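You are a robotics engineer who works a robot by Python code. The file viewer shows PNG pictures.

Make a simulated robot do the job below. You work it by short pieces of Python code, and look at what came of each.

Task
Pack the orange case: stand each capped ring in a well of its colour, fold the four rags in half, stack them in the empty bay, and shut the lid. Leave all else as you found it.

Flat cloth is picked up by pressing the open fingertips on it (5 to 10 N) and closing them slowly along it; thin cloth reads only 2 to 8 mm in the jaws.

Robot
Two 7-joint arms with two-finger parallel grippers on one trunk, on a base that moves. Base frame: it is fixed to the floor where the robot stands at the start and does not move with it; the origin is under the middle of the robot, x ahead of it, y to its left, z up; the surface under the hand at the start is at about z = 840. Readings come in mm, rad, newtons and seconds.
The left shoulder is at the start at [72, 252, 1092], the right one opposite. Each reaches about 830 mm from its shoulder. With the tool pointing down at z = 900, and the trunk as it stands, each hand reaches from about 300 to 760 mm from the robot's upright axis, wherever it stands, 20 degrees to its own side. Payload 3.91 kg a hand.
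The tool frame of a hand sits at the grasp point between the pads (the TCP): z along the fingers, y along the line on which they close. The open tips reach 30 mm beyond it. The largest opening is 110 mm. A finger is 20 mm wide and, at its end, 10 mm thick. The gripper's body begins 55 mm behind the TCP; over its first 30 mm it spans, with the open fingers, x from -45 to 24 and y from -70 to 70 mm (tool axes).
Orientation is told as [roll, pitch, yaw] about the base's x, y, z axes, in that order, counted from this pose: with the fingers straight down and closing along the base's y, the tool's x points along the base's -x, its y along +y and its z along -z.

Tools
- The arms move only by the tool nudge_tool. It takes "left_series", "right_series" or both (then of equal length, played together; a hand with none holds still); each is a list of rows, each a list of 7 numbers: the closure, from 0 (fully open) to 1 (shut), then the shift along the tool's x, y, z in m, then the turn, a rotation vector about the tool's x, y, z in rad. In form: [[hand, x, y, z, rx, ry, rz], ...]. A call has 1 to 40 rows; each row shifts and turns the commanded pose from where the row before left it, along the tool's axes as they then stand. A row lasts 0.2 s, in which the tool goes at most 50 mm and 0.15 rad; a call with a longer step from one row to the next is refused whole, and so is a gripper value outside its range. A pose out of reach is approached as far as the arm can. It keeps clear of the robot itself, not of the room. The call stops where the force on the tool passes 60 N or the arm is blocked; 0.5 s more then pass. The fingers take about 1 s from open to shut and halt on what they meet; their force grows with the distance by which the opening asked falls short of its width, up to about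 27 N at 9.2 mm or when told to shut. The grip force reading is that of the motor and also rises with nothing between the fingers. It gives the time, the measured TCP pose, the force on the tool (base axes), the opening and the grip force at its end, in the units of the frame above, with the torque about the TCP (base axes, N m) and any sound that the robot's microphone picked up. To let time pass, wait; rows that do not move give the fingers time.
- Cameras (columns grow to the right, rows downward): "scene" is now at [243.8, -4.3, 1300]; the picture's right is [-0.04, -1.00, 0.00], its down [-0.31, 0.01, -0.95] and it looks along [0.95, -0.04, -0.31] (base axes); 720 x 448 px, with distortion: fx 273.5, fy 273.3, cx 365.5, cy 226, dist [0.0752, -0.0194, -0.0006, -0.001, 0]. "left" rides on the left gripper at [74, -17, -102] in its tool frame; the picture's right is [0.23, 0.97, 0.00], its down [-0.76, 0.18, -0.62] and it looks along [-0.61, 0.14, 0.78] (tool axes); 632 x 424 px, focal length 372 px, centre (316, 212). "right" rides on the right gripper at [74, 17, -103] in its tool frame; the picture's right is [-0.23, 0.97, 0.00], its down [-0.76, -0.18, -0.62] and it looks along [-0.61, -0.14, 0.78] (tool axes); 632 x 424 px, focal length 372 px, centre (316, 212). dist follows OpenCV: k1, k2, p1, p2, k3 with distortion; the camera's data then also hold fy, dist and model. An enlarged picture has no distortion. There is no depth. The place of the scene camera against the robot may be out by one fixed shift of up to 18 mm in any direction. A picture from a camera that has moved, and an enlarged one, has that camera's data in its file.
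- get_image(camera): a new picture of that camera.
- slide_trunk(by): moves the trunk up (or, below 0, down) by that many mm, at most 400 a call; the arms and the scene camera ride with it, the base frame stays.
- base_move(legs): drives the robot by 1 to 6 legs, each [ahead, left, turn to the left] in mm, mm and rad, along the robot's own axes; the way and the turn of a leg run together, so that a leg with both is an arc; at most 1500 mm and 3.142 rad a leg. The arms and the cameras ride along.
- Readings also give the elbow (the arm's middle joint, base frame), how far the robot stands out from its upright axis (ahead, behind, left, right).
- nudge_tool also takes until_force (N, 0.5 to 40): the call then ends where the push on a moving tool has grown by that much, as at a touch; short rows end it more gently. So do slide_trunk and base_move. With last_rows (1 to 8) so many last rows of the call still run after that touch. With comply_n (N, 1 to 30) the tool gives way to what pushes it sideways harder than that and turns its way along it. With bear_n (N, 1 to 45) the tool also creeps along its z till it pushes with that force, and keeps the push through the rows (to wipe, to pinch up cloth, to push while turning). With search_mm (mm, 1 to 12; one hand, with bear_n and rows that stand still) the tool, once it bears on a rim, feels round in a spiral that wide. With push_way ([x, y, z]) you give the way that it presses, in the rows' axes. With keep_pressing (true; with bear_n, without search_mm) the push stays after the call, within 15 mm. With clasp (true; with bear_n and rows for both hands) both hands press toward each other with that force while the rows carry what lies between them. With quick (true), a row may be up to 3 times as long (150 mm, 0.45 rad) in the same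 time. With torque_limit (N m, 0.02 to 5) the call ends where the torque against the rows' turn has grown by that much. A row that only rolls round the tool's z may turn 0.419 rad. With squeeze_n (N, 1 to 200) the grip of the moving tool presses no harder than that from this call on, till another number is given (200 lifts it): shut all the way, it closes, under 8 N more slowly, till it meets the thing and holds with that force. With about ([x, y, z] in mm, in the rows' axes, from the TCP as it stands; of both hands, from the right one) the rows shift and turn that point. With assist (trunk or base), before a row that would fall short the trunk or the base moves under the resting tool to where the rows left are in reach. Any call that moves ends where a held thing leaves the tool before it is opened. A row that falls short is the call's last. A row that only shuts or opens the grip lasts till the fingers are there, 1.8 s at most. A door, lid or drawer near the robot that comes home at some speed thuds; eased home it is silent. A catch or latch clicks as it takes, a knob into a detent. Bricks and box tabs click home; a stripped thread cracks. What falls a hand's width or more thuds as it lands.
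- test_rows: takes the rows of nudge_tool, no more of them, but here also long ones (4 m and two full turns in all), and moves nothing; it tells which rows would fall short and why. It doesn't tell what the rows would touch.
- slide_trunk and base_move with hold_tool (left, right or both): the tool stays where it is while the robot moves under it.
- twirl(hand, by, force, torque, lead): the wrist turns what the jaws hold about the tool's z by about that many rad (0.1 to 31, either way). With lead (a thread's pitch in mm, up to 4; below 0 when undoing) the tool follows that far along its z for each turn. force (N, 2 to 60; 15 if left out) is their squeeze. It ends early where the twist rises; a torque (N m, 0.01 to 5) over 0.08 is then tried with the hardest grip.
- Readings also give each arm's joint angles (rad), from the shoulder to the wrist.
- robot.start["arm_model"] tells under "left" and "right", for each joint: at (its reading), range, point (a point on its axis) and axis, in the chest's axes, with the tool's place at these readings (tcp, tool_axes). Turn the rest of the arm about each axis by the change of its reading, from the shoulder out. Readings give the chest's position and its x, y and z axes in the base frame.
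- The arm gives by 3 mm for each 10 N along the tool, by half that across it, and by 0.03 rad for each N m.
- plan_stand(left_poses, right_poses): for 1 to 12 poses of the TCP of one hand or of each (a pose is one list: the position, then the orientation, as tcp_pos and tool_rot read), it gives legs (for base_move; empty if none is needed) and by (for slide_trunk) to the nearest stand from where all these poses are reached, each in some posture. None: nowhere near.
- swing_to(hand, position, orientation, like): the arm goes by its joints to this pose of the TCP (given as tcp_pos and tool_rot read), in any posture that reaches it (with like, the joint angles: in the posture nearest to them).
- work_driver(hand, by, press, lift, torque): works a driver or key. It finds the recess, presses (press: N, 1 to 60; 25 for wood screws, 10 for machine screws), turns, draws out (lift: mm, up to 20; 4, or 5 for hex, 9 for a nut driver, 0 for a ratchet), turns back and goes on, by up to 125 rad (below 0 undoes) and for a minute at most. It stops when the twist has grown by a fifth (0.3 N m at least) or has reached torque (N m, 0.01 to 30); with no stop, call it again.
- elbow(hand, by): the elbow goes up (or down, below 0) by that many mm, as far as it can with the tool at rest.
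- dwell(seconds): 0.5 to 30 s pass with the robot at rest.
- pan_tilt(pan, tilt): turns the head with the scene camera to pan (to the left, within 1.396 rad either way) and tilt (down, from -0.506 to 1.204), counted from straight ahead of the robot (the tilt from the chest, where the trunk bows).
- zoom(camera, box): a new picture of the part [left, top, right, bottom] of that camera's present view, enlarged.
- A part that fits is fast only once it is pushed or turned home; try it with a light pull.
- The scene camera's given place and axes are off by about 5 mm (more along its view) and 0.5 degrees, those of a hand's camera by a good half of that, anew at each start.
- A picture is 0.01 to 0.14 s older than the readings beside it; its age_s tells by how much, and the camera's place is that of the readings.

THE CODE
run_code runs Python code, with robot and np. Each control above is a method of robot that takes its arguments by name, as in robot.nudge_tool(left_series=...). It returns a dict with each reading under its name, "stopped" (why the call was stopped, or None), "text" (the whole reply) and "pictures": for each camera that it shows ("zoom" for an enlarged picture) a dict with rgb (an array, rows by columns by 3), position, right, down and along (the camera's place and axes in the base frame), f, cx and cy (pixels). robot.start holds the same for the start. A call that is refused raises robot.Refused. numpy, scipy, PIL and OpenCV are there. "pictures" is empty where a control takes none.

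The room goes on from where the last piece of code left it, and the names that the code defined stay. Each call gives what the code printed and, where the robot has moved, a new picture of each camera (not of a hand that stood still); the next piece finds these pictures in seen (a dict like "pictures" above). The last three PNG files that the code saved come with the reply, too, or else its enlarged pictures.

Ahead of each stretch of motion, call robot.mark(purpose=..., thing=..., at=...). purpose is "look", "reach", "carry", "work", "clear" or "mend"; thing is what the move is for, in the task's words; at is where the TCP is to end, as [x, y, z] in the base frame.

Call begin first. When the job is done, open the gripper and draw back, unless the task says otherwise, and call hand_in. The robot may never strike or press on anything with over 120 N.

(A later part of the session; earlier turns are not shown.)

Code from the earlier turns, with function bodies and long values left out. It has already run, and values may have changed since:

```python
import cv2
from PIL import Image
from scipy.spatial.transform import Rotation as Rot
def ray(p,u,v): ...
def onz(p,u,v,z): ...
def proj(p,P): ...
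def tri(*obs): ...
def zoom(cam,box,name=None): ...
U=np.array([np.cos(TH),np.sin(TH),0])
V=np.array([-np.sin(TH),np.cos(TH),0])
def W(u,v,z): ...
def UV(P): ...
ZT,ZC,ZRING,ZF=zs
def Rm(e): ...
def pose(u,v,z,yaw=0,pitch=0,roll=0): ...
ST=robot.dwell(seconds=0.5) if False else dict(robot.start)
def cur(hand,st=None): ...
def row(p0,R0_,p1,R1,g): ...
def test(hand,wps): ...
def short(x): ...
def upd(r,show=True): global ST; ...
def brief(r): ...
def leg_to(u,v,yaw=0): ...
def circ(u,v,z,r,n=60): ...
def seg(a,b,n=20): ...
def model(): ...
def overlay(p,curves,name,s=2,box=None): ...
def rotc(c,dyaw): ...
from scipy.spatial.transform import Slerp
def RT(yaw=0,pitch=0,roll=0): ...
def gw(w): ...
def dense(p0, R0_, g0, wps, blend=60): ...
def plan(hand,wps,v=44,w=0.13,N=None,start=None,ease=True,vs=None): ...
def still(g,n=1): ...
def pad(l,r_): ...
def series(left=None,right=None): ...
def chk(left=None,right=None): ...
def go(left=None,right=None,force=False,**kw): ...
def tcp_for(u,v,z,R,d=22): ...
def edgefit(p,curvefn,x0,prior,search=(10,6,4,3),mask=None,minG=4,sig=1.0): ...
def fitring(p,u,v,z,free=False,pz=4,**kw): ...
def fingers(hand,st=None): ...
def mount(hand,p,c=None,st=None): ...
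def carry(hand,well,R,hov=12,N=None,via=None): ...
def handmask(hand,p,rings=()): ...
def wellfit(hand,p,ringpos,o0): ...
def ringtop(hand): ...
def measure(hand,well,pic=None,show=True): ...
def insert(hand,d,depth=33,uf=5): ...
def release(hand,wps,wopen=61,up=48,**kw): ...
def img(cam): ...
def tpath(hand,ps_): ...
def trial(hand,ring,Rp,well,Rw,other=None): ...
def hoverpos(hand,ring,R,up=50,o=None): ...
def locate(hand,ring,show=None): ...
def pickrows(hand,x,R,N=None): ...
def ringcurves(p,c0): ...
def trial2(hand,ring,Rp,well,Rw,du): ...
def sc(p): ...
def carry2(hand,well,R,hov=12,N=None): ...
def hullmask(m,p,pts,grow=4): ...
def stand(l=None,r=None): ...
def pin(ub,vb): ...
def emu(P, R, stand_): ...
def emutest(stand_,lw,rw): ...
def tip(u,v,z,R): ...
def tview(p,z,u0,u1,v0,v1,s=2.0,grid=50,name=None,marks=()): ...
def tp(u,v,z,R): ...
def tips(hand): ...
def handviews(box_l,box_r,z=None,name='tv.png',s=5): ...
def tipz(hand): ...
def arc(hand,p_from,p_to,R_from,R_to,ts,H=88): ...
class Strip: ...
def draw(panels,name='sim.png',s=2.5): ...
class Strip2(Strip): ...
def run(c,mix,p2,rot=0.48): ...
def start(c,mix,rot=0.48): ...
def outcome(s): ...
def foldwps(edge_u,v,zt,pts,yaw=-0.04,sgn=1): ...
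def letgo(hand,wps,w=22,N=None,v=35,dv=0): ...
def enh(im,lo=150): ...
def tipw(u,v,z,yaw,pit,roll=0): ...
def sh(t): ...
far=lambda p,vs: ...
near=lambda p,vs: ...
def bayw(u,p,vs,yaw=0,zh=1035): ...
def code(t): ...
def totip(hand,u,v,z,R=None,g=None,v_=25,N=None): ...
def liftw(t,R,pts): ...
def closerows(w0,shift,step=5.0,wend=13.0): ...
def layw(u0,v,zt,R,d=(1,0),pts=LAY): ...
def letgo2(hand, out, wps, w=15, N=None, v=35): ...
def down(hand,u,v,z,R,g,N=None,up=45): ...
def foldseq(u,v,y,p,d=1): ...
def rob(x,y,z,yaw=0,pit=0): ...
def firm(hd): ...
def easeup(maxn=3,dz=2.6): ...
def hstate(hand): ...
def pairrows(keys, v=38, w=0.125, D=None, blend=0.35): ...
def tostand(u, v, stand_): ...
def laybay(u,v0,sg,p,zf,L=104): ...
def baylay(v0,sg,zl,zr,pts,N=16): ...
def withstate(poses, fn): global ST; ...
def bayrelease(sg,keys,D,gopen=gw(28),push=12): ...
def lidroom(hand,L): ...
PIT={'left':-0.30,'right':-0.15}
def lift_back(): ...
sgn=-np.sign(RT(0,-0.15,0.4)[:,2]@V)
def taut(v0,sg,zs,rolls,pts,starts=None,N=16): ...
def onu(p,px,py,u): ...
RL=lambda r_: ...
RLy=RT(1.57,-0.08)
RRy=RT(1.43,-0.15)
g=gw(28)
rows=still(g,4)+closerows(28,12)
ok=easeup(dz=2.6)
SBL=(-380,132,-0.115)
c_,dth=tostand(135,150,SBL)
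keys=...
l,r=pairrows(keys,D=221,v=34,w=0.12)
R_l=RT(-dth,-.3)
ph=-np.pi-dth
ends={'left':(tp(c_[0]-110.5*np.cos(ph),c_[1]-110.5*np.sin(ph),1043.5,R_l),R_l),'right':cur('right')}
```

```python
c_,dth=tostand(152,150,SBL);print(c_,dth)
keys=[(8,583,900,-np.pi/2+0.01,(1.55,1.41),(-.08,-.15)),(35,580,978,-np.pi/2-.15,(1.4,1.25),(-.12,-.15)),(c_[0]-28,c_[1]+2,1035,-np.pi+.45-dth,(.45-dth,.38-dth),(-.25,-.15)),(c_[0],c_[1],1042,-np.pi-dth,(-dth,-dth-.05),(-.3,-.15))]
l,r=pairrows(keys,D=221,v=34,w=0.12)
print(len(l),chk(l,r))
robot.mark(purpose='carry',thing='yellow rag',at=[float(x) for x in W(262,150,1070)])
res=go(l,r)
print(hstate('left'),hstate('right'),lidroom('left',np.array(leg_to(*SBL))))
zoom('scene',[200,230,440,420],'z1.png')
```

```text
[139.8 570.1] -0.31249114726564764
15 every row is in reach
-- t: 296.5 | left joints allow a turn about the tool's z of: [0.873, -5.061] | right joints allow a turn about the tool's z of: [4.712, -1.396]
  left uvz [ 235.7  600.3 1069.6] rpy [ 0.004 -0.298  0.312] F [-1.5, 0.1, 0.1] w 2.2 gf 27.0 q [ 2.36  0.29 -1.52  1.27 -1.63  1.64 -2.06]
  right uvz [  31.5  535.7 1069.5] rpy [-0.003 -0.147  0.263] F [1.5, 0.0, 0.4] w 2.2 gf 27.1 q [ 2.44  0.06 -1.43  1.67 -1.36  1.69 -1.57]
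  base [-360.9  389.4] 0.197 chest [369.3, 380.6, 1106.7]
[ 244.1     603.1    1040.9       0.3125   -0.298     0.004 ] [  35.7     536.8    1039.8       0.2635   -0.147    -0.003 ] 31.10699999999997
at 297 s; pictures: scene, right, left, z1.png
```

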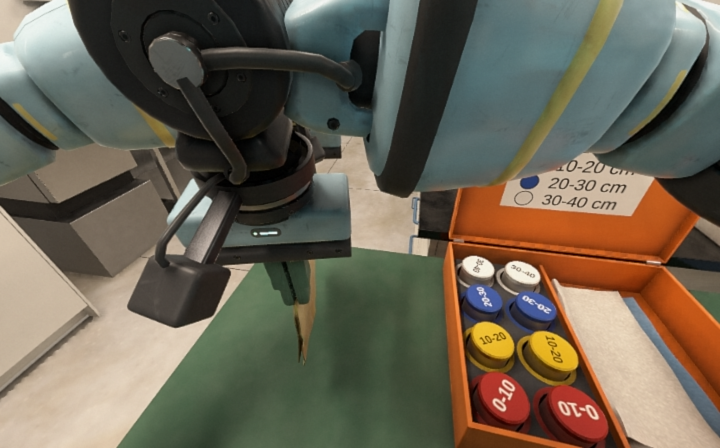

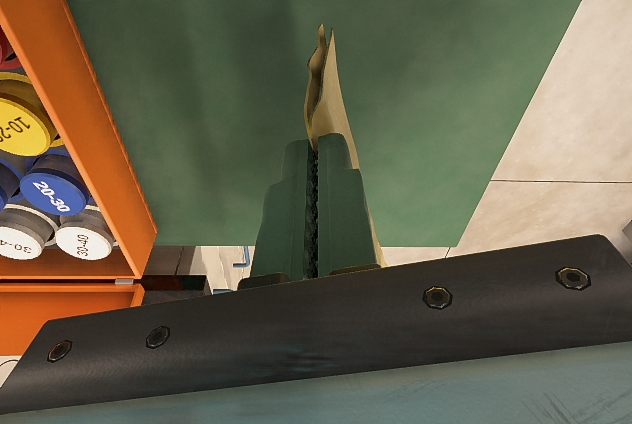

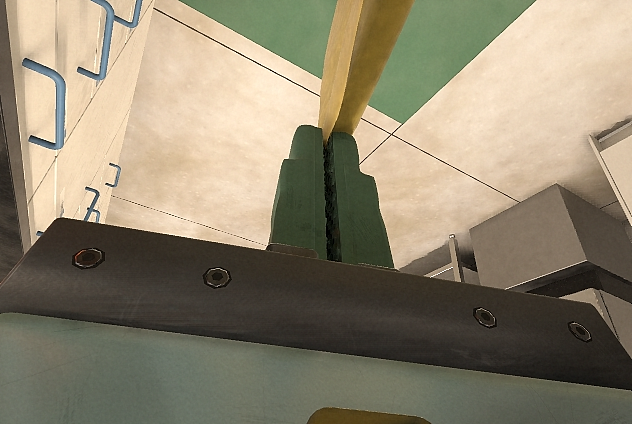

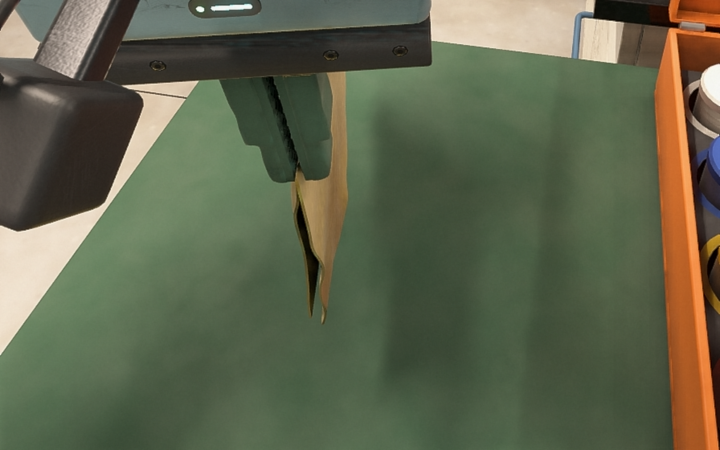

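```python
a=sc(zoom('scene',[200,230,440,420]));pr=mount('right',img('right'))
for nm,pa,pb in(('+v',(311,320),(332,28)),('-v',(324,325),(322,24))):
    X,e=tri((a,*pa),(pr,*pb));print(nm,UV(X).round(1),e)
zs=zoom('scene',[520,260,720,448],'z1.png')
```

```text
+v [ 31.2 549.7 912.1] [1.9, 1.9]
-v [ 30.9 543.3 908.4] [1.2, 1.2]
at 298 s; pictures: z1.png
```

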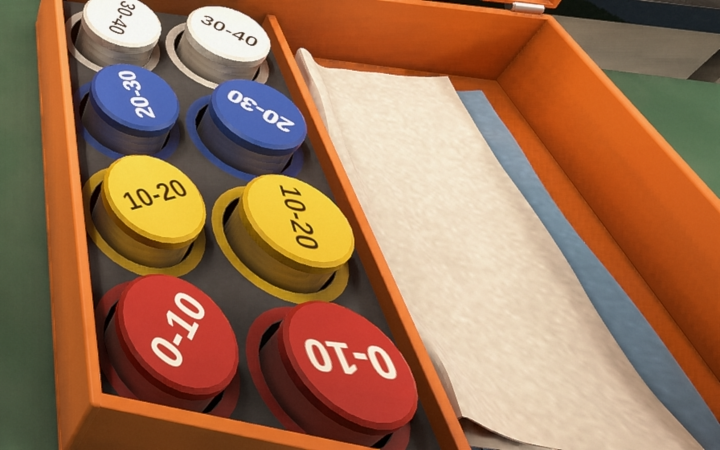

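```python
robot.mark(purpose='carry',thing='yellow rag',at=[float(x) for x in W(253,150,1070)])
res=robot.base_move(legs=[leg_to(*SBL)]);upd(res);print(res['stopped'])
print(hstate('left'),hstate('right'))
zoom('scene',[250,240,450,420],'z1.png')
```

```text
-- t: 300.9
  left uvz [ 252.2  147.3 1070.1] rpy [ 0.003 -0.298 -0.003] F [-1.4, 0.5, -0.1] w 2.5 gf 26.7 q [ 2.36  0.29 -1.52  1.27 -1.63  1.64 -2.05]
  right uvz [  38.2  148.7 1069.6] rpy [-0.002 -0.147 -0.05 ] F [1.4, -0.3, 0.3] w 2.2 gf 27.4 q [ 2.44  0.06 -1.43  1.67 -1.36  1.69 -1.57]
  base [-384.3  131.9] -0.117 chest [272.2, 122.7, 1106.6]
None
[ 261.      147.4    1041.4      -0.0025   -0.298     0.003 ] [  42.6     148.4    1039.9      -0.0495   -0.147    -0.002 ]
at 301 s; pictures: scene, right, left, z1.png
```

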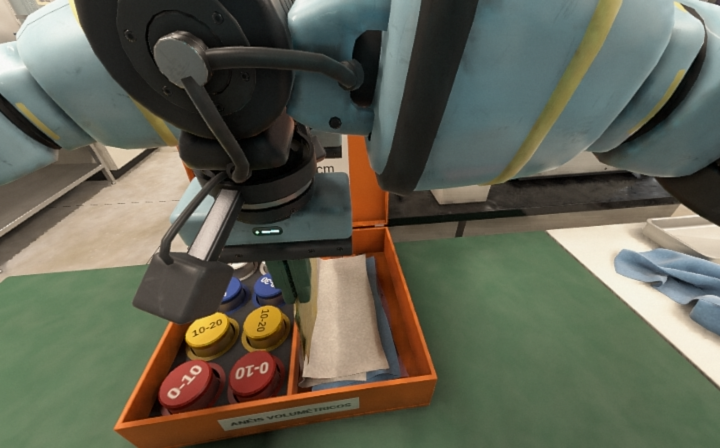

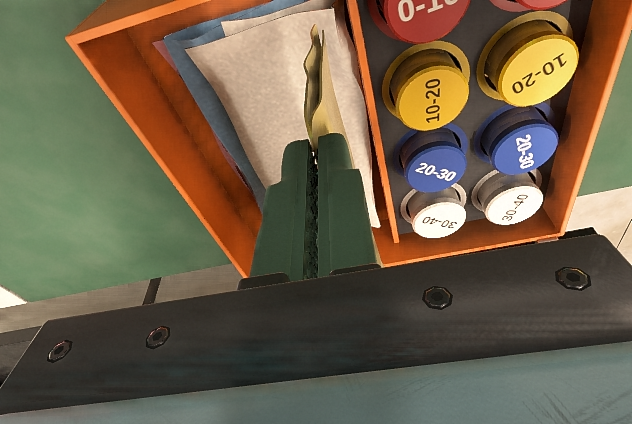

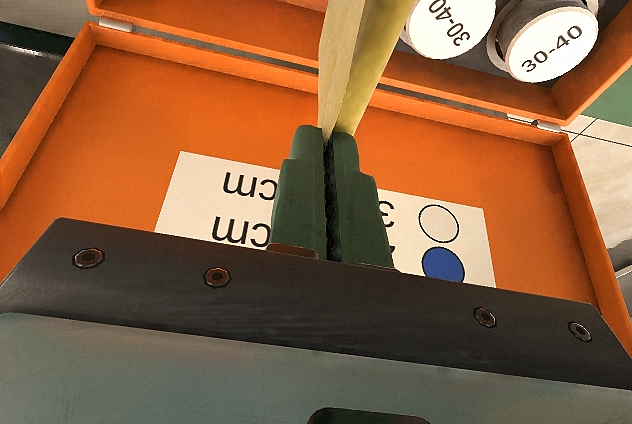

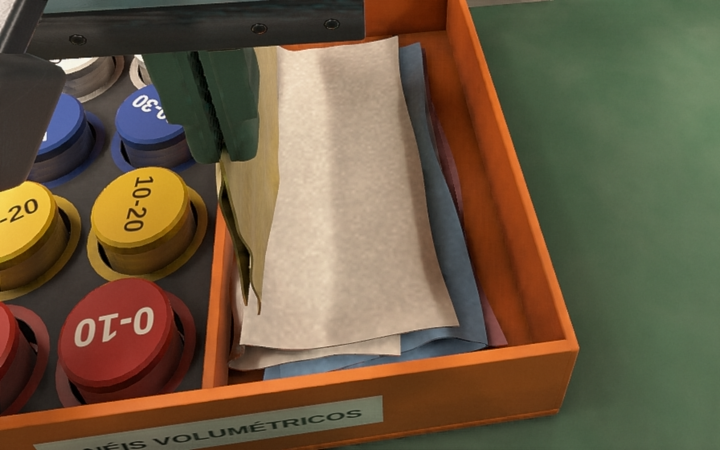

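```python
US={'left':266.0,'right':47.5};ZS={'left':867.0,'right':864.0}
PT=[(0,130,0),(9,112,0.05),(52,83,0.35),(86,55,0.65),(102,36,0.9),(109,25,1.0)]
def taut2(v0,sg,zs,rolls,pts,N=18):
    out={}
    for hd in('left','right'):
        w=[]
        for x,hh,f in pts:
            R=RT(0,PIT[hd],sgn*sg*rolls[hd]*f);w.append((tp(US[hd],v0+sg*x,zs[hd]+hh,R),R,None,12))
        out[hd]=plan(hd,w,vs=[24]+[17]*(len(pts)-1),N=N)
    return out
for rl in((0.45,0.45),(0.35,0.45),(0.25,0.4),(0.15,0.3)):
    o2=taut2(156,-1,ZS,{'left':rl[0],'right':rl[1]},PT)
    print(rl,len(o2['left']),len(o2['right']),chk(o2['left'],o2['right']))
```

```text
(0.45, 0.45) 18 18 left hand would fall short: row 16, 17, 18 (row 16: the arm would meet the robot's body; short by 12.0 mm and 0.052 rad; no clear posture reaches the last pose from here; it does with the base 0.0 mm ahead and -100.0 to the left; it does with the tool turned by [-0.192, -0.122, -0.14] rad about the base axes; with assist the robot looks for a place from which the rows are in reach)
(0.35, 0.45) 18 18 left hand would fall short: row 17 (row 17: the arm would meet the robot's body; short by 6.0 mm and 0.017 rad; no clear posture reaches the last pose from here; it does with the base 0.0 mm ahead and -100.0 to the left; it does with the tool turned by [-0.209, -0.122, -0.122] rad about the base axes; with assist the robot looks for a place from which the rows are in reach)
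(0.25, 0.4) 18 18 every row is in reach
(0.15, 0.3) 18 18 every row is in reach
at 302 s; pictures: scene
```

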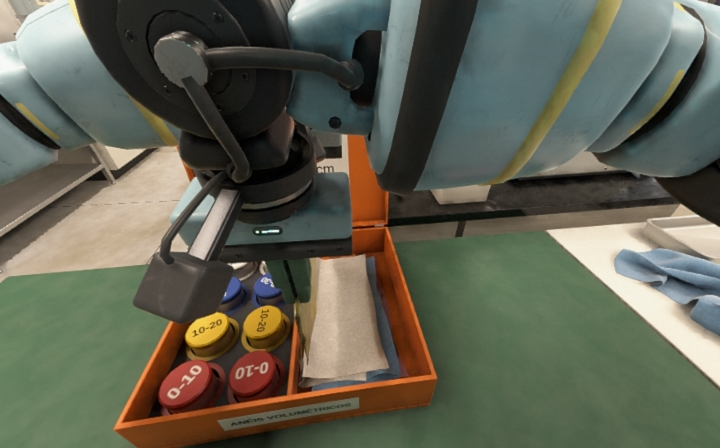

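```python
o2=taut2(156,-1,ZS,{'left':0.2,'right':0.4},PT)
robot.mark(purpose='carry',thing='yellow rag',at=[float(x) for x in W(257,41,920)])
res=go(o2['left'],o2['right'])
print(hstate('left'),hstate('right'))
z1=zoom('scene',[290,320,430,410],'z1.png')
z3=zoom('left',[172,0,632,260],'z3.png')
```

```text
-- t: 305.8 | left joints allow a turn about the tool's z of: [0.873, -5.061] | right joints allow a turn about the tool's z of: [4.887, -1.222]
  left uvz [257.2  40.7 920.1] rpy [ 0.202 -0.302 -0.001] F [-0.3, 0.1, 0.1] w 2.2 gf 26.9 q [ 2.15 -0.14 -1.7   0.84 -1.8   1.56 -2.01]
  right uvz [ 43.4  36.  916.8] rpy [ 0.4   -0.154 -0.003] F [0.2, 0.1, 0.6] w 2.2 gf 26.9 q [ 2.02  0.64 -1.52  2.12 -1.67  1.19 -1.8 ]
  base [-384.4  131.9] -0.117 chest [272.0, 122.7, 1107.0]
[265.9     46.7    892.      -0.0005  -0.302    0.202 ] [ 47.7     47.6    889.5     -0.0025  -0.154    0.4   ]
at 306 s; pictures: scene, right, left, z1.png, z3.png
```

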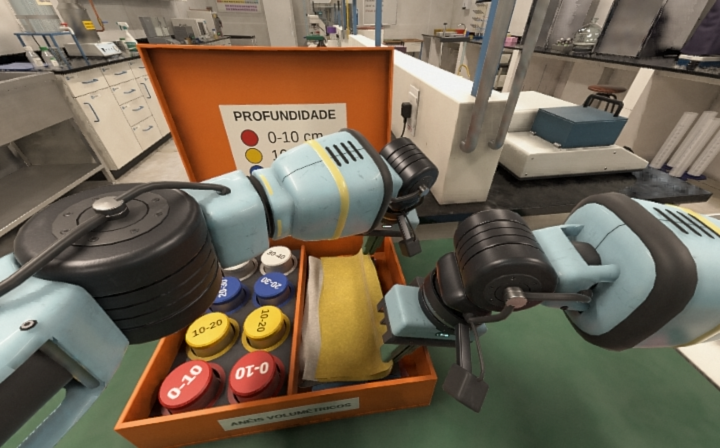

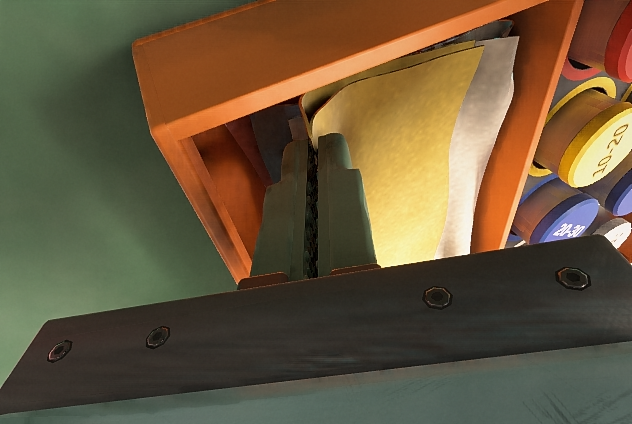

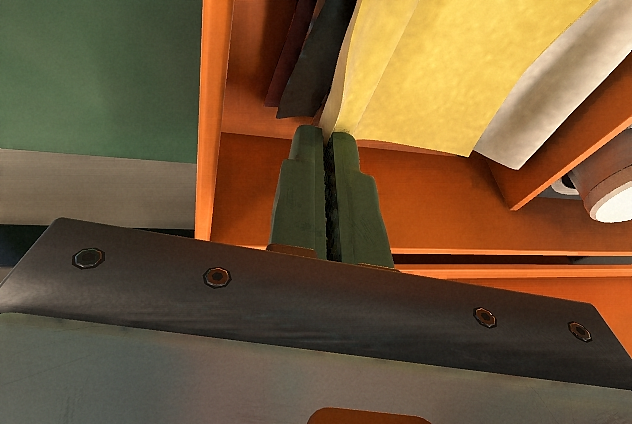

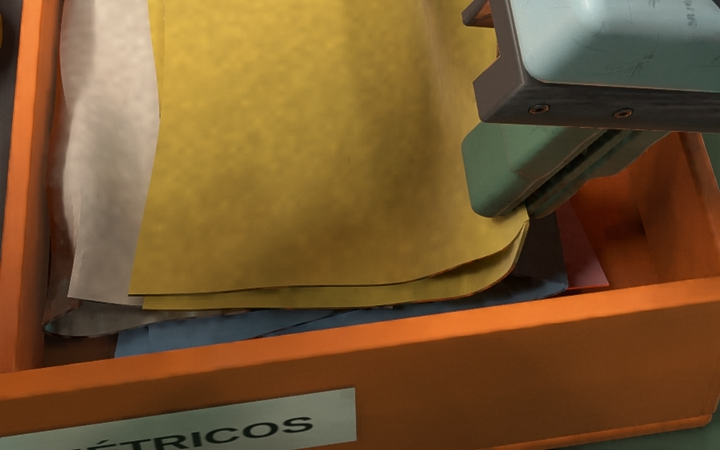

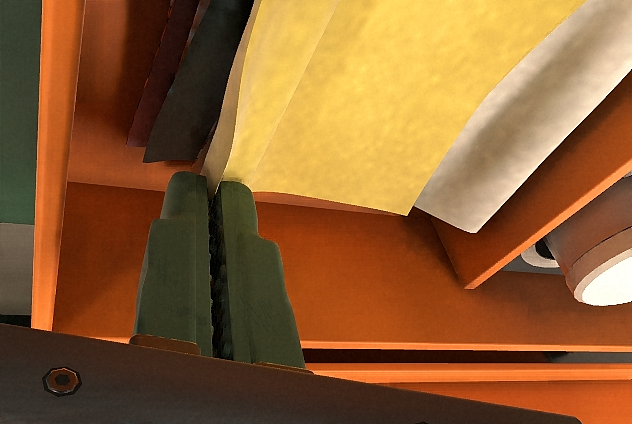

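```python
g=gw(14);rows={}
for hd,offs in(('left',[(-2,0.5),(-7,6),(-11,18),(-12,38)]),('right',[(1.5,1),(-0.5,8),(-4,21),(-8,41)])):
    p0,R=cur(hd);P_=[p0+V*a+[0,0,b] for a,b in offs]
    rows[hd]=[row(p0,R,P_[0],R,g)]+still(g,1)+[row(P_[i],R,P_[i+1],R,g) for i in range(3)]
robot.mark(purpose='clear',thing='yellow rag',at=[float(x) for x in P_[-1]])
res=go(rows['left'],rows['right'])
z1=zoom('scene',[280,230,450,410],'z1.png')
```

```text
-- t: 307.4 | left joints allow a turn about the tool's z of: [0.873, -5.061] | right joints allow a turn about the tool's z of: [4.712, -1.047]
  left uvz [257.5  28.7 957.5] rpy [ 0.2   -0.302 -0.001] F [0.0, -0.2, 0.2] w 14.2 gf 0.1 q [ 2.21 -0.2  -1.67  0.74 -1.77  1.6  -2.06]
  right uvz [ 43.8  27.7 957.5] rpy [ 0.4   -0.154 -0.003] F [-0.2, 0.1, 0.6] w 14.2 gf 0.0 q [ 2.08  0.66 -1.45  2.12 -1.57  1.25 -1.82]
  base [-384.4  131.8] -0.117 chest [272.3, 122.7, 1107.0]
at 307 s; pictures: scene, right, left, z1.png
```

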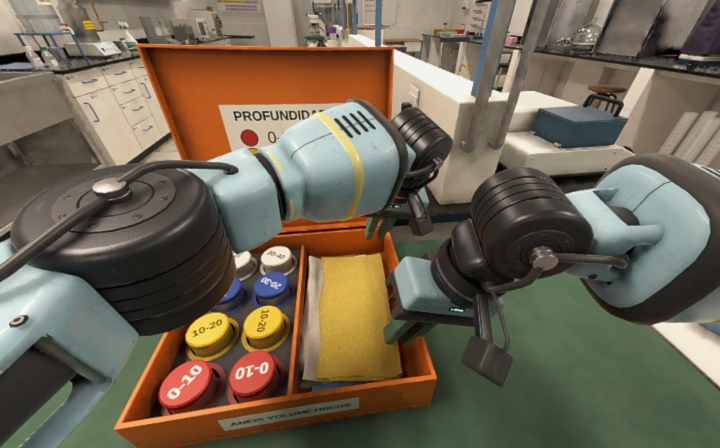

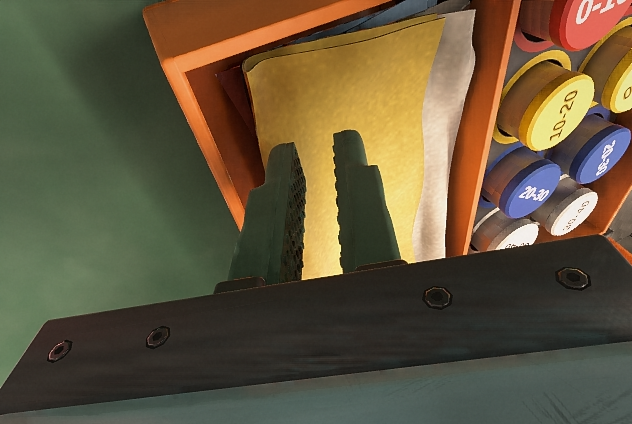

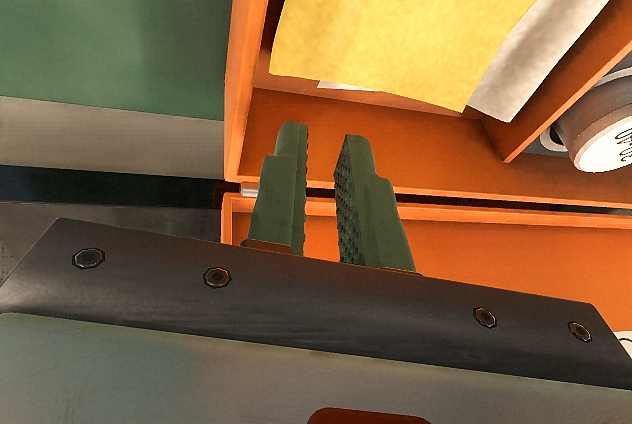

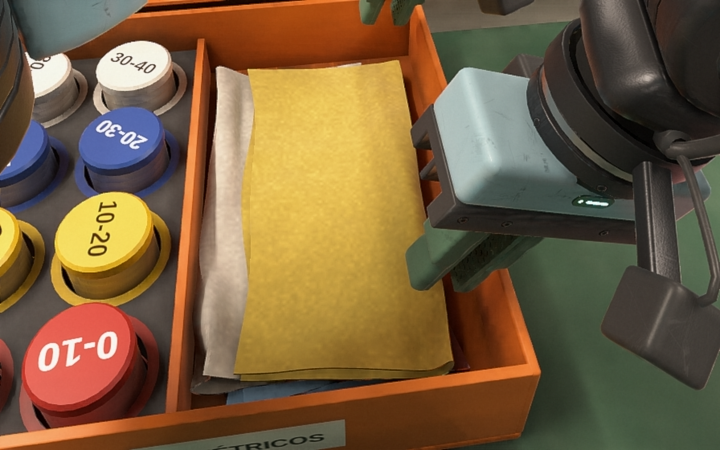

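```python
za=zoom('scene',[120,30,280,170],'z1.png')
zb=zoom('left',[190,140,310,250],'z2.png')
zc=zoom('scene',[330,30,460,130],'z3.png')
def onv(p,px,py,v):
    o,d=ray(p,px,py);t=(v-UV(o)[1])/(d@V);return UV(o+t*d)
print(za['rgb'].shape,zb['rgb'].shape,zc['rgb'].shape)
```

```text
(450, 720, 3) (424, 632, 3) (450, 720, 3)
at 307 s; pictures: z1.png, z2.png, z3.png
```

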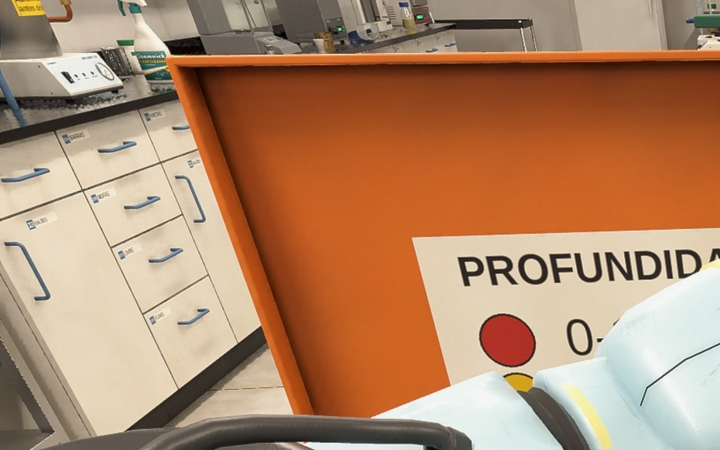

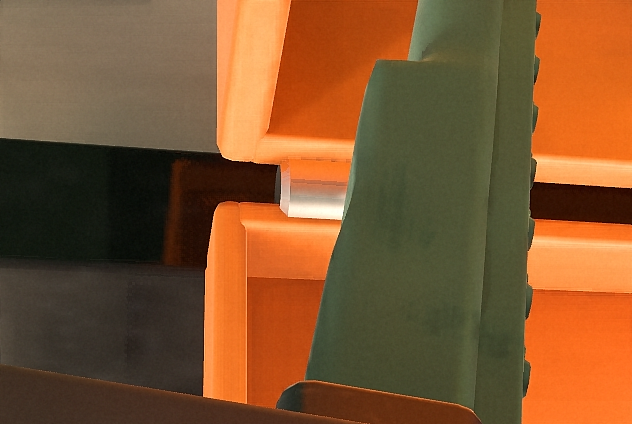

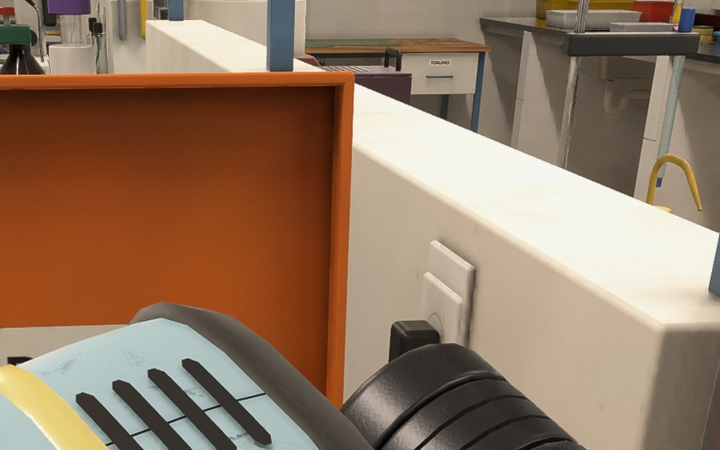

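```python
A_=sc(za);C_=sc(zc);B_=mount('left',zb)
for px in((167,58),(230,238),(293,413)): print('left edge on v=350',onv(A_,*px,350).round(1), 'on u=337',onu(A_,*px,337).round(1))
print('right top on u=337',onu(C_,354,73,337).round(1))
print('knuckle',[UV(onz(B_,315,190,z)).round(1).tolist() for z in(913,915,917)])
print('case corner',UV(onz(B_,220,158,913.4)).round(1),'lid corner',[UV(onz(B_,212,203,z)).round(1).tolist() for z in(915,918)])
ps=sc(img('scene'))
print('case near-left',UV(onz(ps,113,427,913.4)).round(1),'near-right',UV(onz(ps,437,376,913.4)).round(1))
HU,HZ=315.0,914.5
def lidpose(th,beta,rho=270,a=18,gap=0.0,w=40,xs=-1,side=350.0,out=0.0):
    # th: lid angle; the lower pad passes 'gap' below the lip's edge, the tips reach 'a' beyond that edge
    er=-np.cos(th)*U+np.sin(th)*np.array([0,0,1.]);n=np.sin(th)*U+np.cos(th)*np.array([0,0,1.])
    z=-V*np.cos(beta)-n*np.sin(beta);yp=-V*np.sin(beta)+n*np.cos(beta);x=xs*er;R=np.stack([x,np.cross(z,x),z],1)
    Cc=W(HU,side+out,HZ)+rho*er
    return Cc+z*(a-30)+yp*(w/2-gap),R
TH0=np.radians(94)
def arcposes(xs,rho=270):
    return [lidpose(np.radians(t),np.radians(b),rho,xs=xs) for t,b in((94,-22),(80,-15),(60,-2),(40,12),(20,26),(3,40))]
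```

```text
left edge on v=350 [ 342.4  350.  1228.2] on u=337 [ 337.   347.3 1228.6]
left edge on v=350 [ 335.   350.  1157.4] on u=337 [ 337.  351. 1157.]
left edge on v=350 [ 328.  350. 1074.] on u=337 [ 337.   354.6 1070.4]
right top on u=337 [ 337.    -1.2 1229.6]
knuckle [[320.1, 13.7, 913.0], [317.4, 13.3, 915.0], [314.6, 12.9, 917.0]]
case corner [313.9   0.5 913.4] lid corner [[322.0, 0.1, 915.0], [317.7, -0.2, 918.0]]
case near-left [  3.5 350.9 913.4] near-right [  3.1  -2.5 913.4]
at 307 s; pictures: none, as the robot has not moved
```

```python
HU,HZ=317.0,914.5
Rrest=RT(0.0,-0.1,0.15)
rw=[(tp(10,-30,985,Rrest),Rrest,gw(60),40),(tp(-50,-170,985,Rrest),Rrest,gw(90))]
for rho in(270,240):
  for xs in(-1,1):
    P1,R1=lidpose(np.radians(94.2),np.radians(-22),rho,a=18,gap=13,w=50,xs=xs)
    P0=P1-R1[:,2]*55
    Rm_=Slerp([0,1],Rot.from_matrix([cur('left')[1],R1]))([0.12,0.65]).as_matrix()
    wl=[(tp(240,110,1000,Rm_[0]),Rm_[0],gw(30),50),(tp(245,350,1120,Rm_[1]),Rm_[1],gw(50),50),(P0,R1,gw(50),10),(P1,R1,gw(50))]
    l=plan('left',wl);r=plan('right',rw,N=len(l))
    t=chk(l,r)
    l2=tpath('left',[(w_[0],w_[1]) for w_ in wl]+arcposes(xs,rho));r2=tpath('right',[(w_[0],w_[1]) for w_ in rw]);r2+=still(0.5,len(l2)-len(r2))
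    print(rho,xs,len(l),len(r),t,'|',chk(l2,r2))
```

```text
270 -1 17 17 left hand would fall short: row 11, 12, 13, 14, 15 (row 11: joint 7 at its end (1 is at the shoulder); short by 19.0 mm and 0.105 rad; another posture of the arm reaches the last pose; with assist the robot looks for a place from which the rows are in reach) | left hand would fall short: row 3, 4, 5, 6, 7, 8, 9, 10 (row 3: joint 7 at its end (1 is at the shoulder); short by 117.0 mm and 0.611 rad; another posture of the arm reaches the last pose; with assist the robot looks for a place from which the rows are in reach)
270 1 23 23 every row is in reach | every row is in reach
240 -1 17 17 left hand would fall short: row 11, 12, 13, 14, 15 (row 11: joint 7 at its end (1 is at the shoulder); short by 18.0 mm and 0.105 rad; another posture of the arm reaches the last pose; with assist the robot looks for a place from which the rows are in reach) | left hand would fall short: row 3, 4, 5, 6, 7, 8, 9, 10 (row 3: joint 7 at its end (1 is at the shoulder); short by 106.0 mm and 0.611 rad; another posture of the arm reaches the last pose; with assist the robot looks for a place from which the rows are in reach)
240 1 23 23 every row is in reach | every row is in reach
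at 307 s; pictures: scene
```

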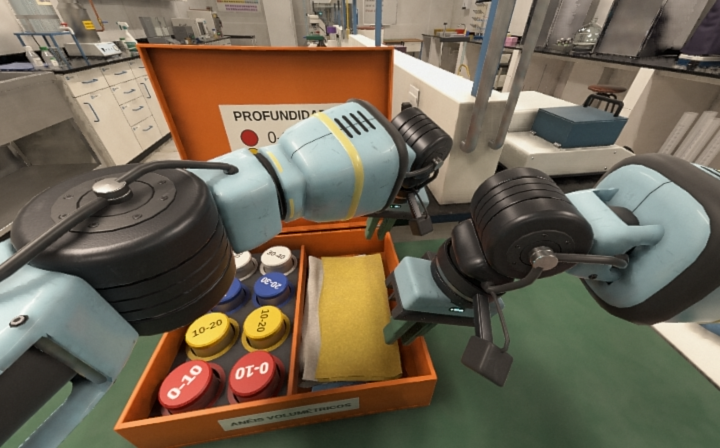

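```python
def handpts(P,R,w):
    pts=[[px,sy*(w/2+d),pz] for px in(-10,10) for sy in(-1,1) for d,pz in((0,30),(11,30),(17,16),(20,-20),(0,0))]
    pts+=[[px,py,pz] for px in(-45,24) for py in(-70,0,70) for pz in(-55,-115)]
    pts+=[[px,py,pz] for px in(60,108) for py in(-45,15) for pz in(-85,-135)]
    pts+=[[60*np.cos(a),60*np.sin(a),pz] for a in np.arange(0,6.28,0.785) for pz in(-150,-190,-245)]
    return np.array([UV(P+R@q) for q in np.array(pts,float)])
def boxd(Q,lo,hi): d=np.maximum(np.maximum(lo-Q,Q-hi),0);return np.linalg.norm(d,axis=1).min()
def lidd(Q,th):
    e=np.array([-np.cos(th),np.sin(th)]);n=np.array([np.sin(th),np.cos(th)]);D_=Q[:,[0,2]]-[HU,HZ]
    return boxd(np.c_[D_@e,Q[:,1],D_@n],np.array([0,0,0.]),np.array([315,350,21.]))
def play(hand,rows):
    P,R=cur(hand);out=[]
    for q in rows:
        P=P+R@(np.array(q[1:4])*1000);R=R@Rot.from_rotvec(q[4:7]).as_matrix();out.append((P,R,110*(1-q[0])))
    return out
rho=275
P1,R1=lidpose(np.radians(94.2),np.radians(-22),rho,a=18,gap=13,w=50,xs=1)
P0=P1-R1[:,2]*48
Rm_=Slerp([0,1],Rot.from_matrix([cur('left')[1],R1]))([0.15,0.72]).as_matrix()
wl=[(tp(238,105,1000,Rm_[0]),Rm_[0],gw(30),50),(tp(262,335,1135,Rm_[1]),Rm_[1],gw(50),60),(P0,R1,gw(50))]
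l=plan('left',wl,w=0.14)
rw=[(tp(10,-30,985,Rrest),Rrest,gw(55),40),(tp(-50,-170,990,Rrest),Rrest,0.0)]
r=plan('right',rw,N=11);r+=still(0.0,len(l)-len(r))
for (P,R,w),(Pr,Rr_,wr) in zip(play('left',l),play('right',r)):
    Q=handpts(P,R,w);Qr=handpts(Pr,Rr_,wr)
    print(UV(P+30*R[:,2]).round(0),'lid %.0f case %.0f | right case %.0f, hands %.0f'%(lidd(Q,np.radians(94.2)),boxd(Q,np.array([0,0,840]),np.array([315,350,914])),boxd(Qr,np.array([0,0,840]),np.array([315,350,914])),np.linalg.norm(Q[:,None]-Qr[None],axis=2).min()),Q[:,0].max().round(0))
print(len(l),chk(l,r))
```

```text
[261.  49. 943.] lid 44 case 24 | right case 15, hands 54 289.0
[250.  74. 968.] lid 38 case 51 | right case 34, hands 59 290.0
[243. 100. 992.] lid 37 case 75 | right case 56, hands 82 292.0
[ 240.  122. 1007.] lid 32 case 90 | right case 68, hands 111 298.0
[ 240.  142. 1020.] lid 25 case 100 | right case 77, hands 151 306.0
[ 241.  163. 1032.] lid 18 case 109 | right case 85, hands 203 315.0
[ 243.  184. 1044.] lid 11 case 119 | right case 95, hands 259 324.0
[ 245.  206. 1056.] lid 6 case 129 | right case 108, hands 318 331.0
[ 247.  227. 1069.] lid 1 case 139 | right case 123, hands 379 336.0
[ 249.  248. 1082.] lid 0 case 151 | right case 135, hands 429 339.0
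[ 252.  270. 1095.] lid 0 case 163 | right case 142, hands 456 341.0
[ 255.  292. 1109.] lid 12 case 176 | right case 142, hands 473 340.0
[ 261.  312. 1122.] lid 25 case 188 | right case 142, hands 490 342.0
[ 270.  329. 1135.] lid 22 case 202 | right case 142, hands 507 345.0
[ 280.  341. 1146.] lid 16 case 214 | right case 142, hands 522 348.0
[ 292.  352. 1157.] lid 11 case 227 | right case 142, hands 537 352.0
[ 306.  362. 1167.] lid 16 case 235 | right case 142, hands 552 358.0
[ 320.  371. 1177.] lid 27 case 242 | right case 142, hands 568 362.0
[ 331.  378. 1185.] lid 35 case 248 | right case 142, hands 579 369.0
[ 337.  382. 1189.] lid 33 case 252 | right case 142, hands 585 372.0
20 every row is in reach
at 307 s; pictures: scene
```

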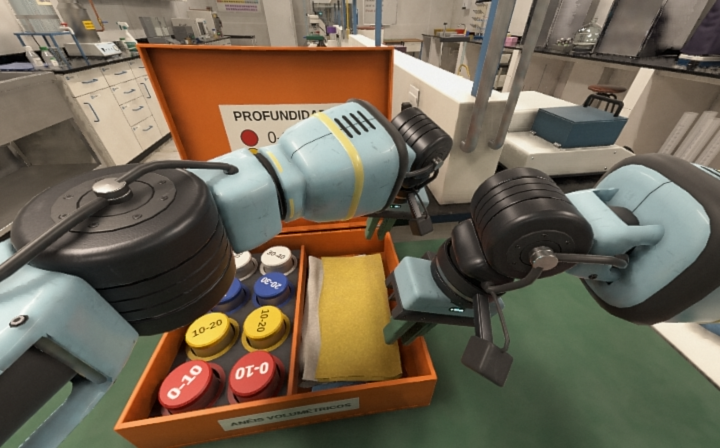

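```python
P0=P1-R1[:,2]*50
wl=[(tp(205,115,1005,Rm_[0]),Rm_[0],gw(30),50),(tp(222,360,1135,Rm_[1]),Rm_[1],gw(50),70),(P0,R1,gw(50))]
l=plan('left',wl,w=0.14)
rw=[(tp(0,-40,985,Rrest),Rrest,gw(55),40),(tp(-50,-170,990,Rrest),Rrest,0.0)]
r=plan('right',rw,N=9);r+=still(0.0,len(l)-len(r))
for (P,R,w),(Pr,Rr_,wr) in zip(play('left',l),play('right',r)):
    Q=handpts(P,R,w);Qr=handpts(Pr,Rr_,wr)
    print(UV(P+30*R[:,2]).round(0),'lid %.0f case %.0f | right case %.0f, hands %.0f'%(lidd(Q,np.radians(94.2)),boxd(Q,np.array([0,0,840]),np.array([315,350,914])),boxd(Qr,np.array([0,0,840]),np.array([315,350,914])),np.linalg.norm(Q[:,None]-Qr[None],axis=2).min()),Q[:,0].max().round(0))
print(len(l),chk(l,r))
```

```text
[255.  49. 943.] lid 49 case 23 | right case 16, hands 51 283.0
[235.  75. 967.] lid 54 case 50 | right case 38, hands 52 273.0
[217. 102. 991.] lid 65 case 75 | right case 61, hands 64 264.0
[ 208.  127. 1009.] lid 66 case 91 | right case 75, hands 101 264.0
[ 206.  147. 1020.] lid 62 case 102 | right case 87, hands 154 270.0
[ 206.  169. 1031.] lid 55 case 110 | right case 101, hands 213 277.0
[ 207.  190. 1042.] lid 49 case 118 | right case 119, hands 276 285.0
[ 208.  212. 1054.] lid 44 case 127 | right case 134, hands 334 292.0
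[ 209.  234. 1065.] lid 40 case 136 | right case 142, hands 383 297.0
[ 211.  255. 1077.] lid 37 case 147 | right case 142, hands 421 301.0
[ 213.  277. 1089.] lid 35 case 157 | right case 142, hands 445 302.0
[ 215.  300. 1102.] lid 36 case 169 | right case 142, hands 463 302.0
[ 219.  320. 1114.] lid 55 case 180 | right case 142, hands 481 302.0
[ 227.  337. 1126.] lid 65 case 192 | right case 142, hands 497 306.0
[ 238.  351. 1137.] lid 56 case 204 | right case 142, hands 512 312.0
[ 252.  362. 1148.] lid 47 case 217 | right case 142, hands 527 320.0
[ 270.  369. 1158.] lid 38 case 229 | right case 142, hands 541 330.0
[ 291.  373. 1168.] lid 31 case 240 | right case 142, hands 555 342.0
[ 312.  378. 1178.] lid 35 case 245 | right case 142, hands 569 354.0
[ 328.  382. 1185.] lid 40 case 250 | right case 142, hands 580 365.0
[ 336.  384. 1189.] lid 35 case 252 | right case 142, hands 586 371.0
21 every row is in reach
at 307 s; pictures: scene
```

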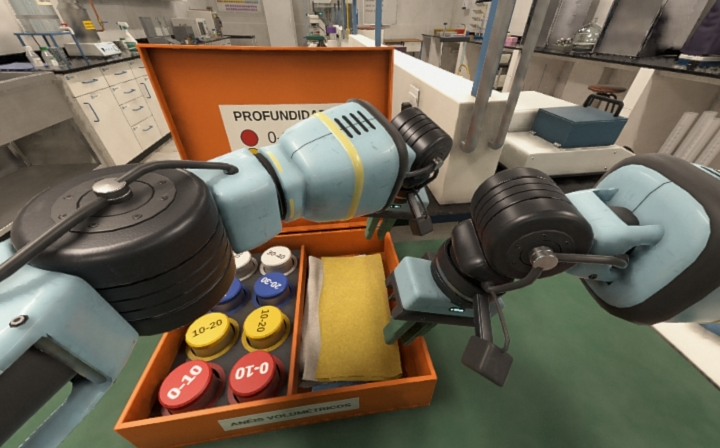

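```python
robot.mark(purpose='reach',thing='lid',at=[float(x) for x in P1])
res=go(l,r)
print(res['stopped'],ST['left_elbow'],UV(np.array(ST['left_elbow'])).round(0))
zoom('scene',[100,220,460,448],'z1.png')
zoom('scene',[40,10,260,170],'z2.png')
```

```text
-- t: 312.0 | left joints allow a turn about the tool's z of: [2.094, -4.363] | right joints allow a turn about the tool's z of: [5.061, -0.873]
  left uvz [ 325.4  413.1 1190.7] rpy [1.199 1.494 3.156] F [0.4, -0.2, 0.2] w 48.5 gf 0.1 q [ 1.94  0.92 -0.9   1.05 -0.64  1.12 -1.01]
  right uvz [ -52.5 -174.8 1019.6] rpy [ 0.154 -0.098  0.003] F [0.0, 0.0, 0.5] w 109.8 gf 0.0 q [ 2.26  1.25 -1.34  2.36 -1.25  1.62 -2.11]
  base [-384.4  131.9] -0.117 chest [272.2, 122.7, 1106.7]
None [691.1, 488.9, 1081.2] [ -33.  598. 1081.]
at 312 s; pictures: scene, right, left, z1.png, z2.png
```

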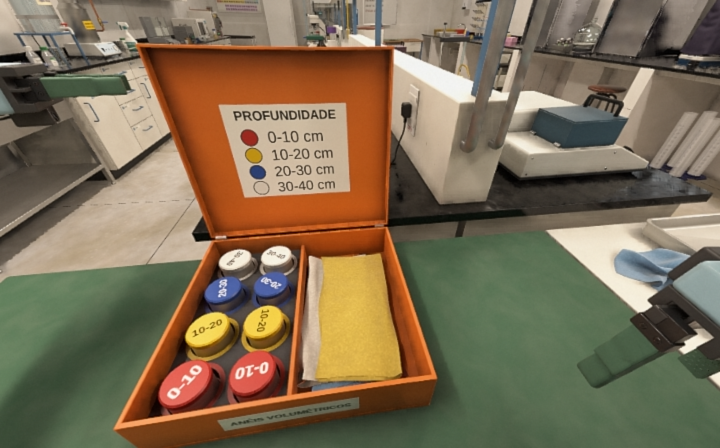

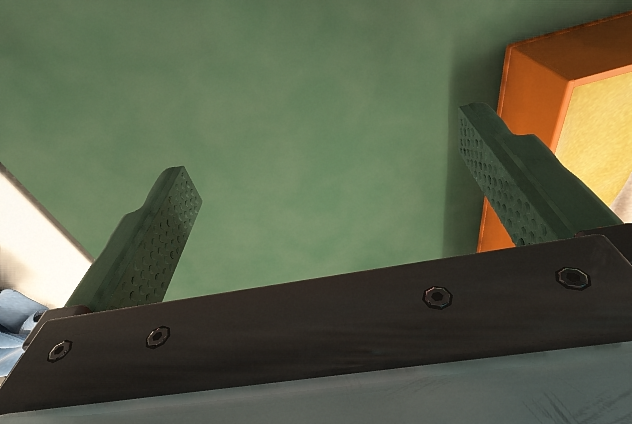

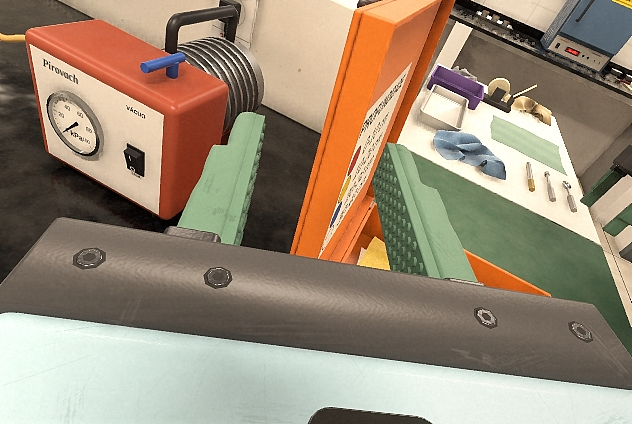

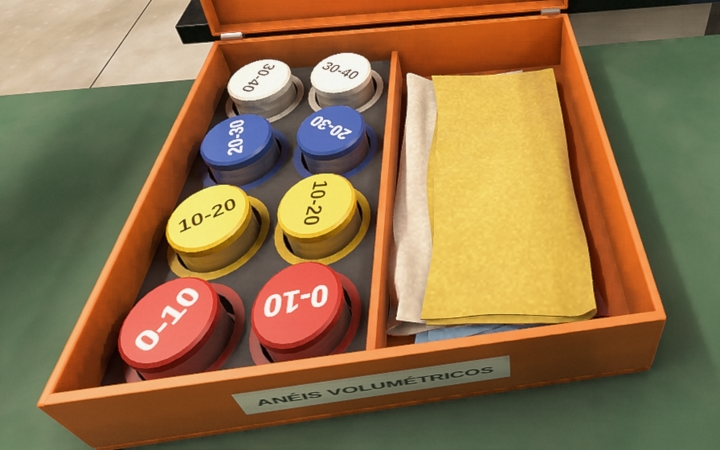

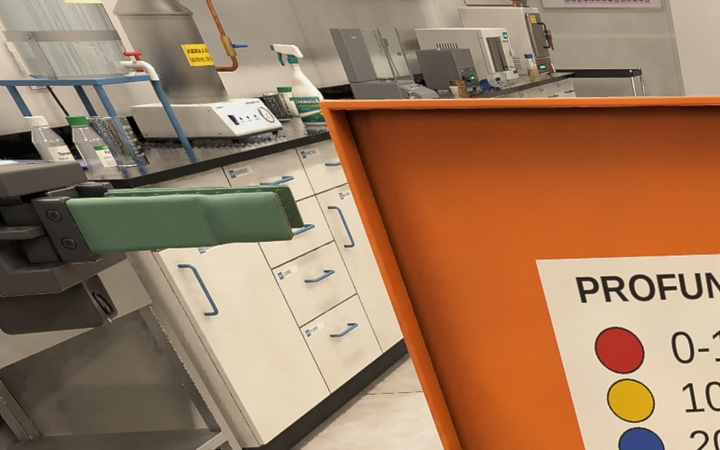

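```python
zb=zoom('left',[240,0,460,260],'z2.png');B_=mount('left',zb)
im=zb['rgb'].copy()
def lidpt(rho,n,v,th=np.radians(94.2)): return W(HU-rho*np.cos(th)+n*np.sin(th),v,HZ+rho*np.sin(th)+n*np.cos(th))
for n,col in((0,(0,255,255)),(20,(0,0,255))):
    for rr in range(120,316,15):
        q=proj(B_,np.array([lidpt(rr,n,350)]))[0];cv2.circle(im,(int(q[0]),int(q[1])),2,col,-1)
Image.fromarray(im).resize((1264,848),Image.LANCZOS).save('z2.png')
```

```text
at 312 s; pictures: z2.png
```

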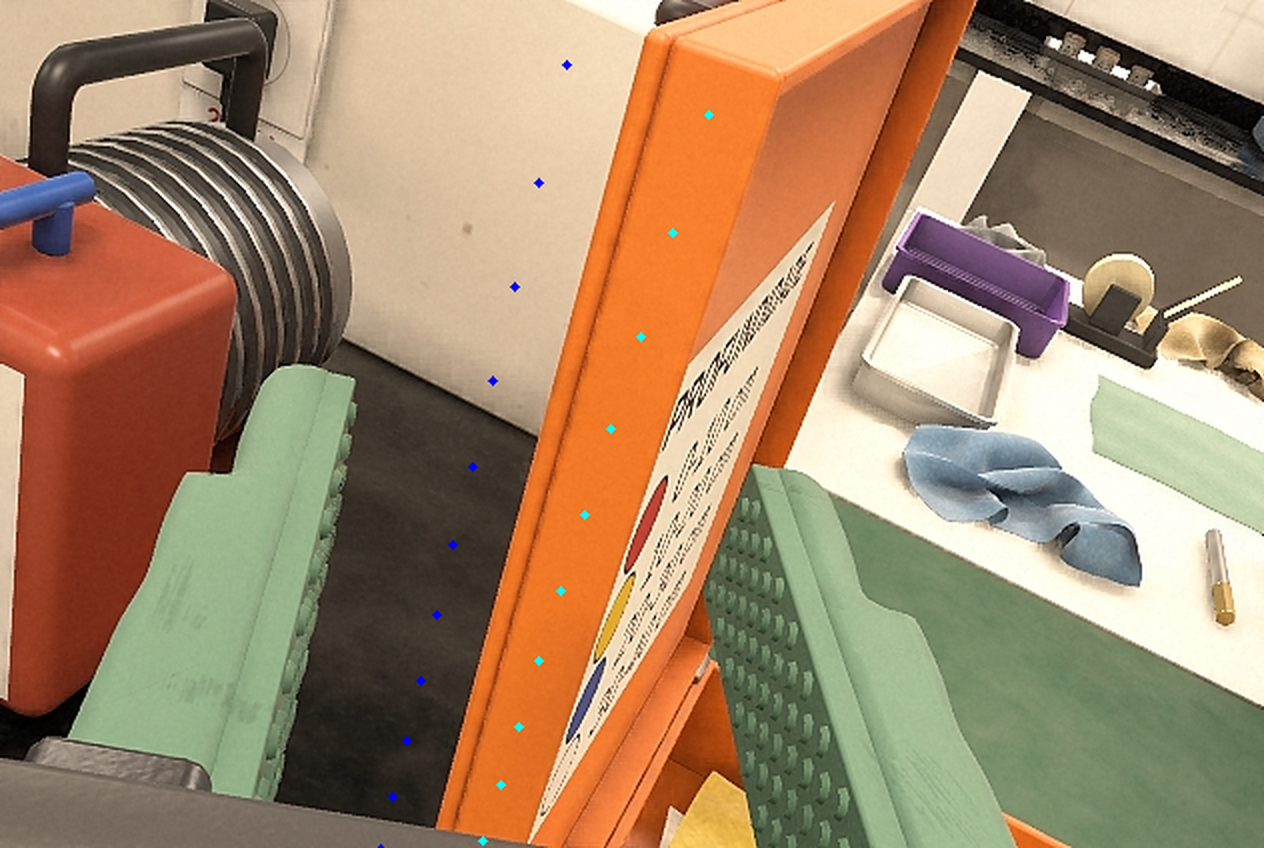

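```python
for nm,px in(('lip corner',(391,39)),('outer corner',(323,15)),('lip low',(266,422)),('outer low',(219,413))):
    print(nm,[onv(B_,*px,v).round(1).tolist() for v in(346,350,354)])
zs=zoom('scene',[40,10,260,170]);A_=sc(zs)
X,e=tri((A_,320,100),(B_,391,39));print(UV(X).round(1),e)
P,R=cur('left')
for nm,px,q in(('front finger tip',(291,239),[-10,24.2,30]),('front tip top',(279,193),[10,24.2,30])):
    for sy in(1,-1):
        Q=P+R@np.array([q[0],sy*(q[1]+10),q[2]]);print(nm,sy,UV(Q).round(1),proj(A_,np.array([Q]))[0].round(0))
print(R.round(2))
```

```text
lip corner [[333.9, 346.0, 1235.2], [333.3, 350.0, 1235.9], [332.7, 354.0, 1236.6]]
outer corner [[352.6, 346.0, 1234.0], [351.6, 350.0, 1234.7], [350.5, 354.0, 1235.4]]
lip low [[321.6, 346.0, 1095.4], [321.3, 350.0, 1099.4], [321.0, 354.0, 1103.3]]
outer low [[340.4, 346.0, 1087.3], [339.7, 350.0, 1091.4], [338.9, 354.0, 1095.5]]
[ 333.8  344.9 1232.4] [2.7, 2.7]
front finger tip 1 [ 304.3  372.4 1182.3] [275. 222.]
front finger tip -1 [ 367.5  398.2 1177.4] [292. 209.]
front tip top 1 [ 305.9  372.5 1202.3] [255. 175.]
front tip top -1 [ 369.   398.3 1197.4] [275. 167.]
[[ 0.07 -0.99  0.09]
 [-0.02 -0.09 -1.  ]
 [ 1.    0.07 -0.03]]
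at 312 s; pictures: 902_zoom.png
```

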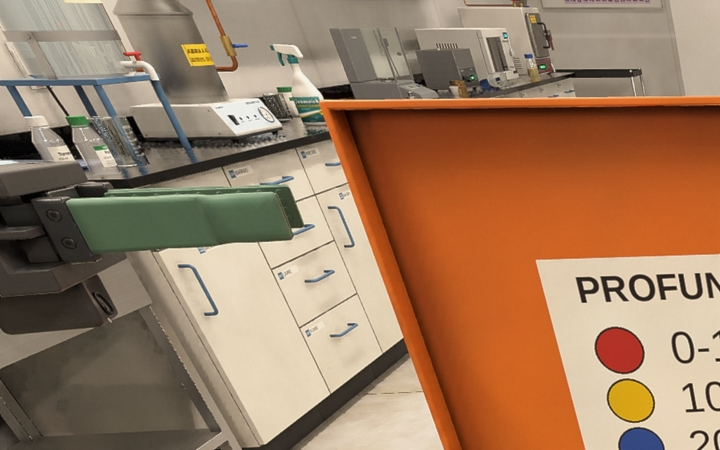

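```python
HU,HZ=309.5,919.0
P1,R1=lidpose(np.radians(94.2),np.radians(-22),272,a=24,gap=11,w=44,xs=1,side=352)
print(UV(P1+30*R1[:,2]).round(1),((P1-cur('left')[0])@R1).round(1))
Pm=P1-R1[:,2]*30
l=plan('left',[(Pm,R1,gw(50),15),(P1,R1,gw(44))],v=18)
robot.mark(purpose='reach',thing='lid',at=[float(x) for x in P1])
res=go(l,None)
zoom('left',[200,40,460,260],'z2.png')
zoom('scene',[70,20,230,140],'z1.png')
```

```text
[ 348.6  333.9 1188.9] [-0.1  8.1 52.2]
-- t: 313.4 | left joints allow a turn about the tool's z of: [2.094, -4.712]
  left uvz [ 336.7  360.8 1189.1] rpy [1.189 1.501 3.141] F [0.3, -0.2, 0.1] w 45.5 gf 0.1 q [ 1.96  0.86 -0.95  1.09 -0.65  1.01 -1.  ]
  right uvz [ -52.5 -174.9 1019.6] rpy [ 0.154 -0.098  0.003] F [-0.1, 0.0, 0.4] w 109.8 gf 0.0 q [ 2.26  1.25 -1.34  2.36 -1.25  1.62 -2.11]
  base [-384.4  131.9] -0.117 chest [272.1, 122.7, 1106.8]
at 313 s; pictures: scene, left, z2.png, z1.png
```

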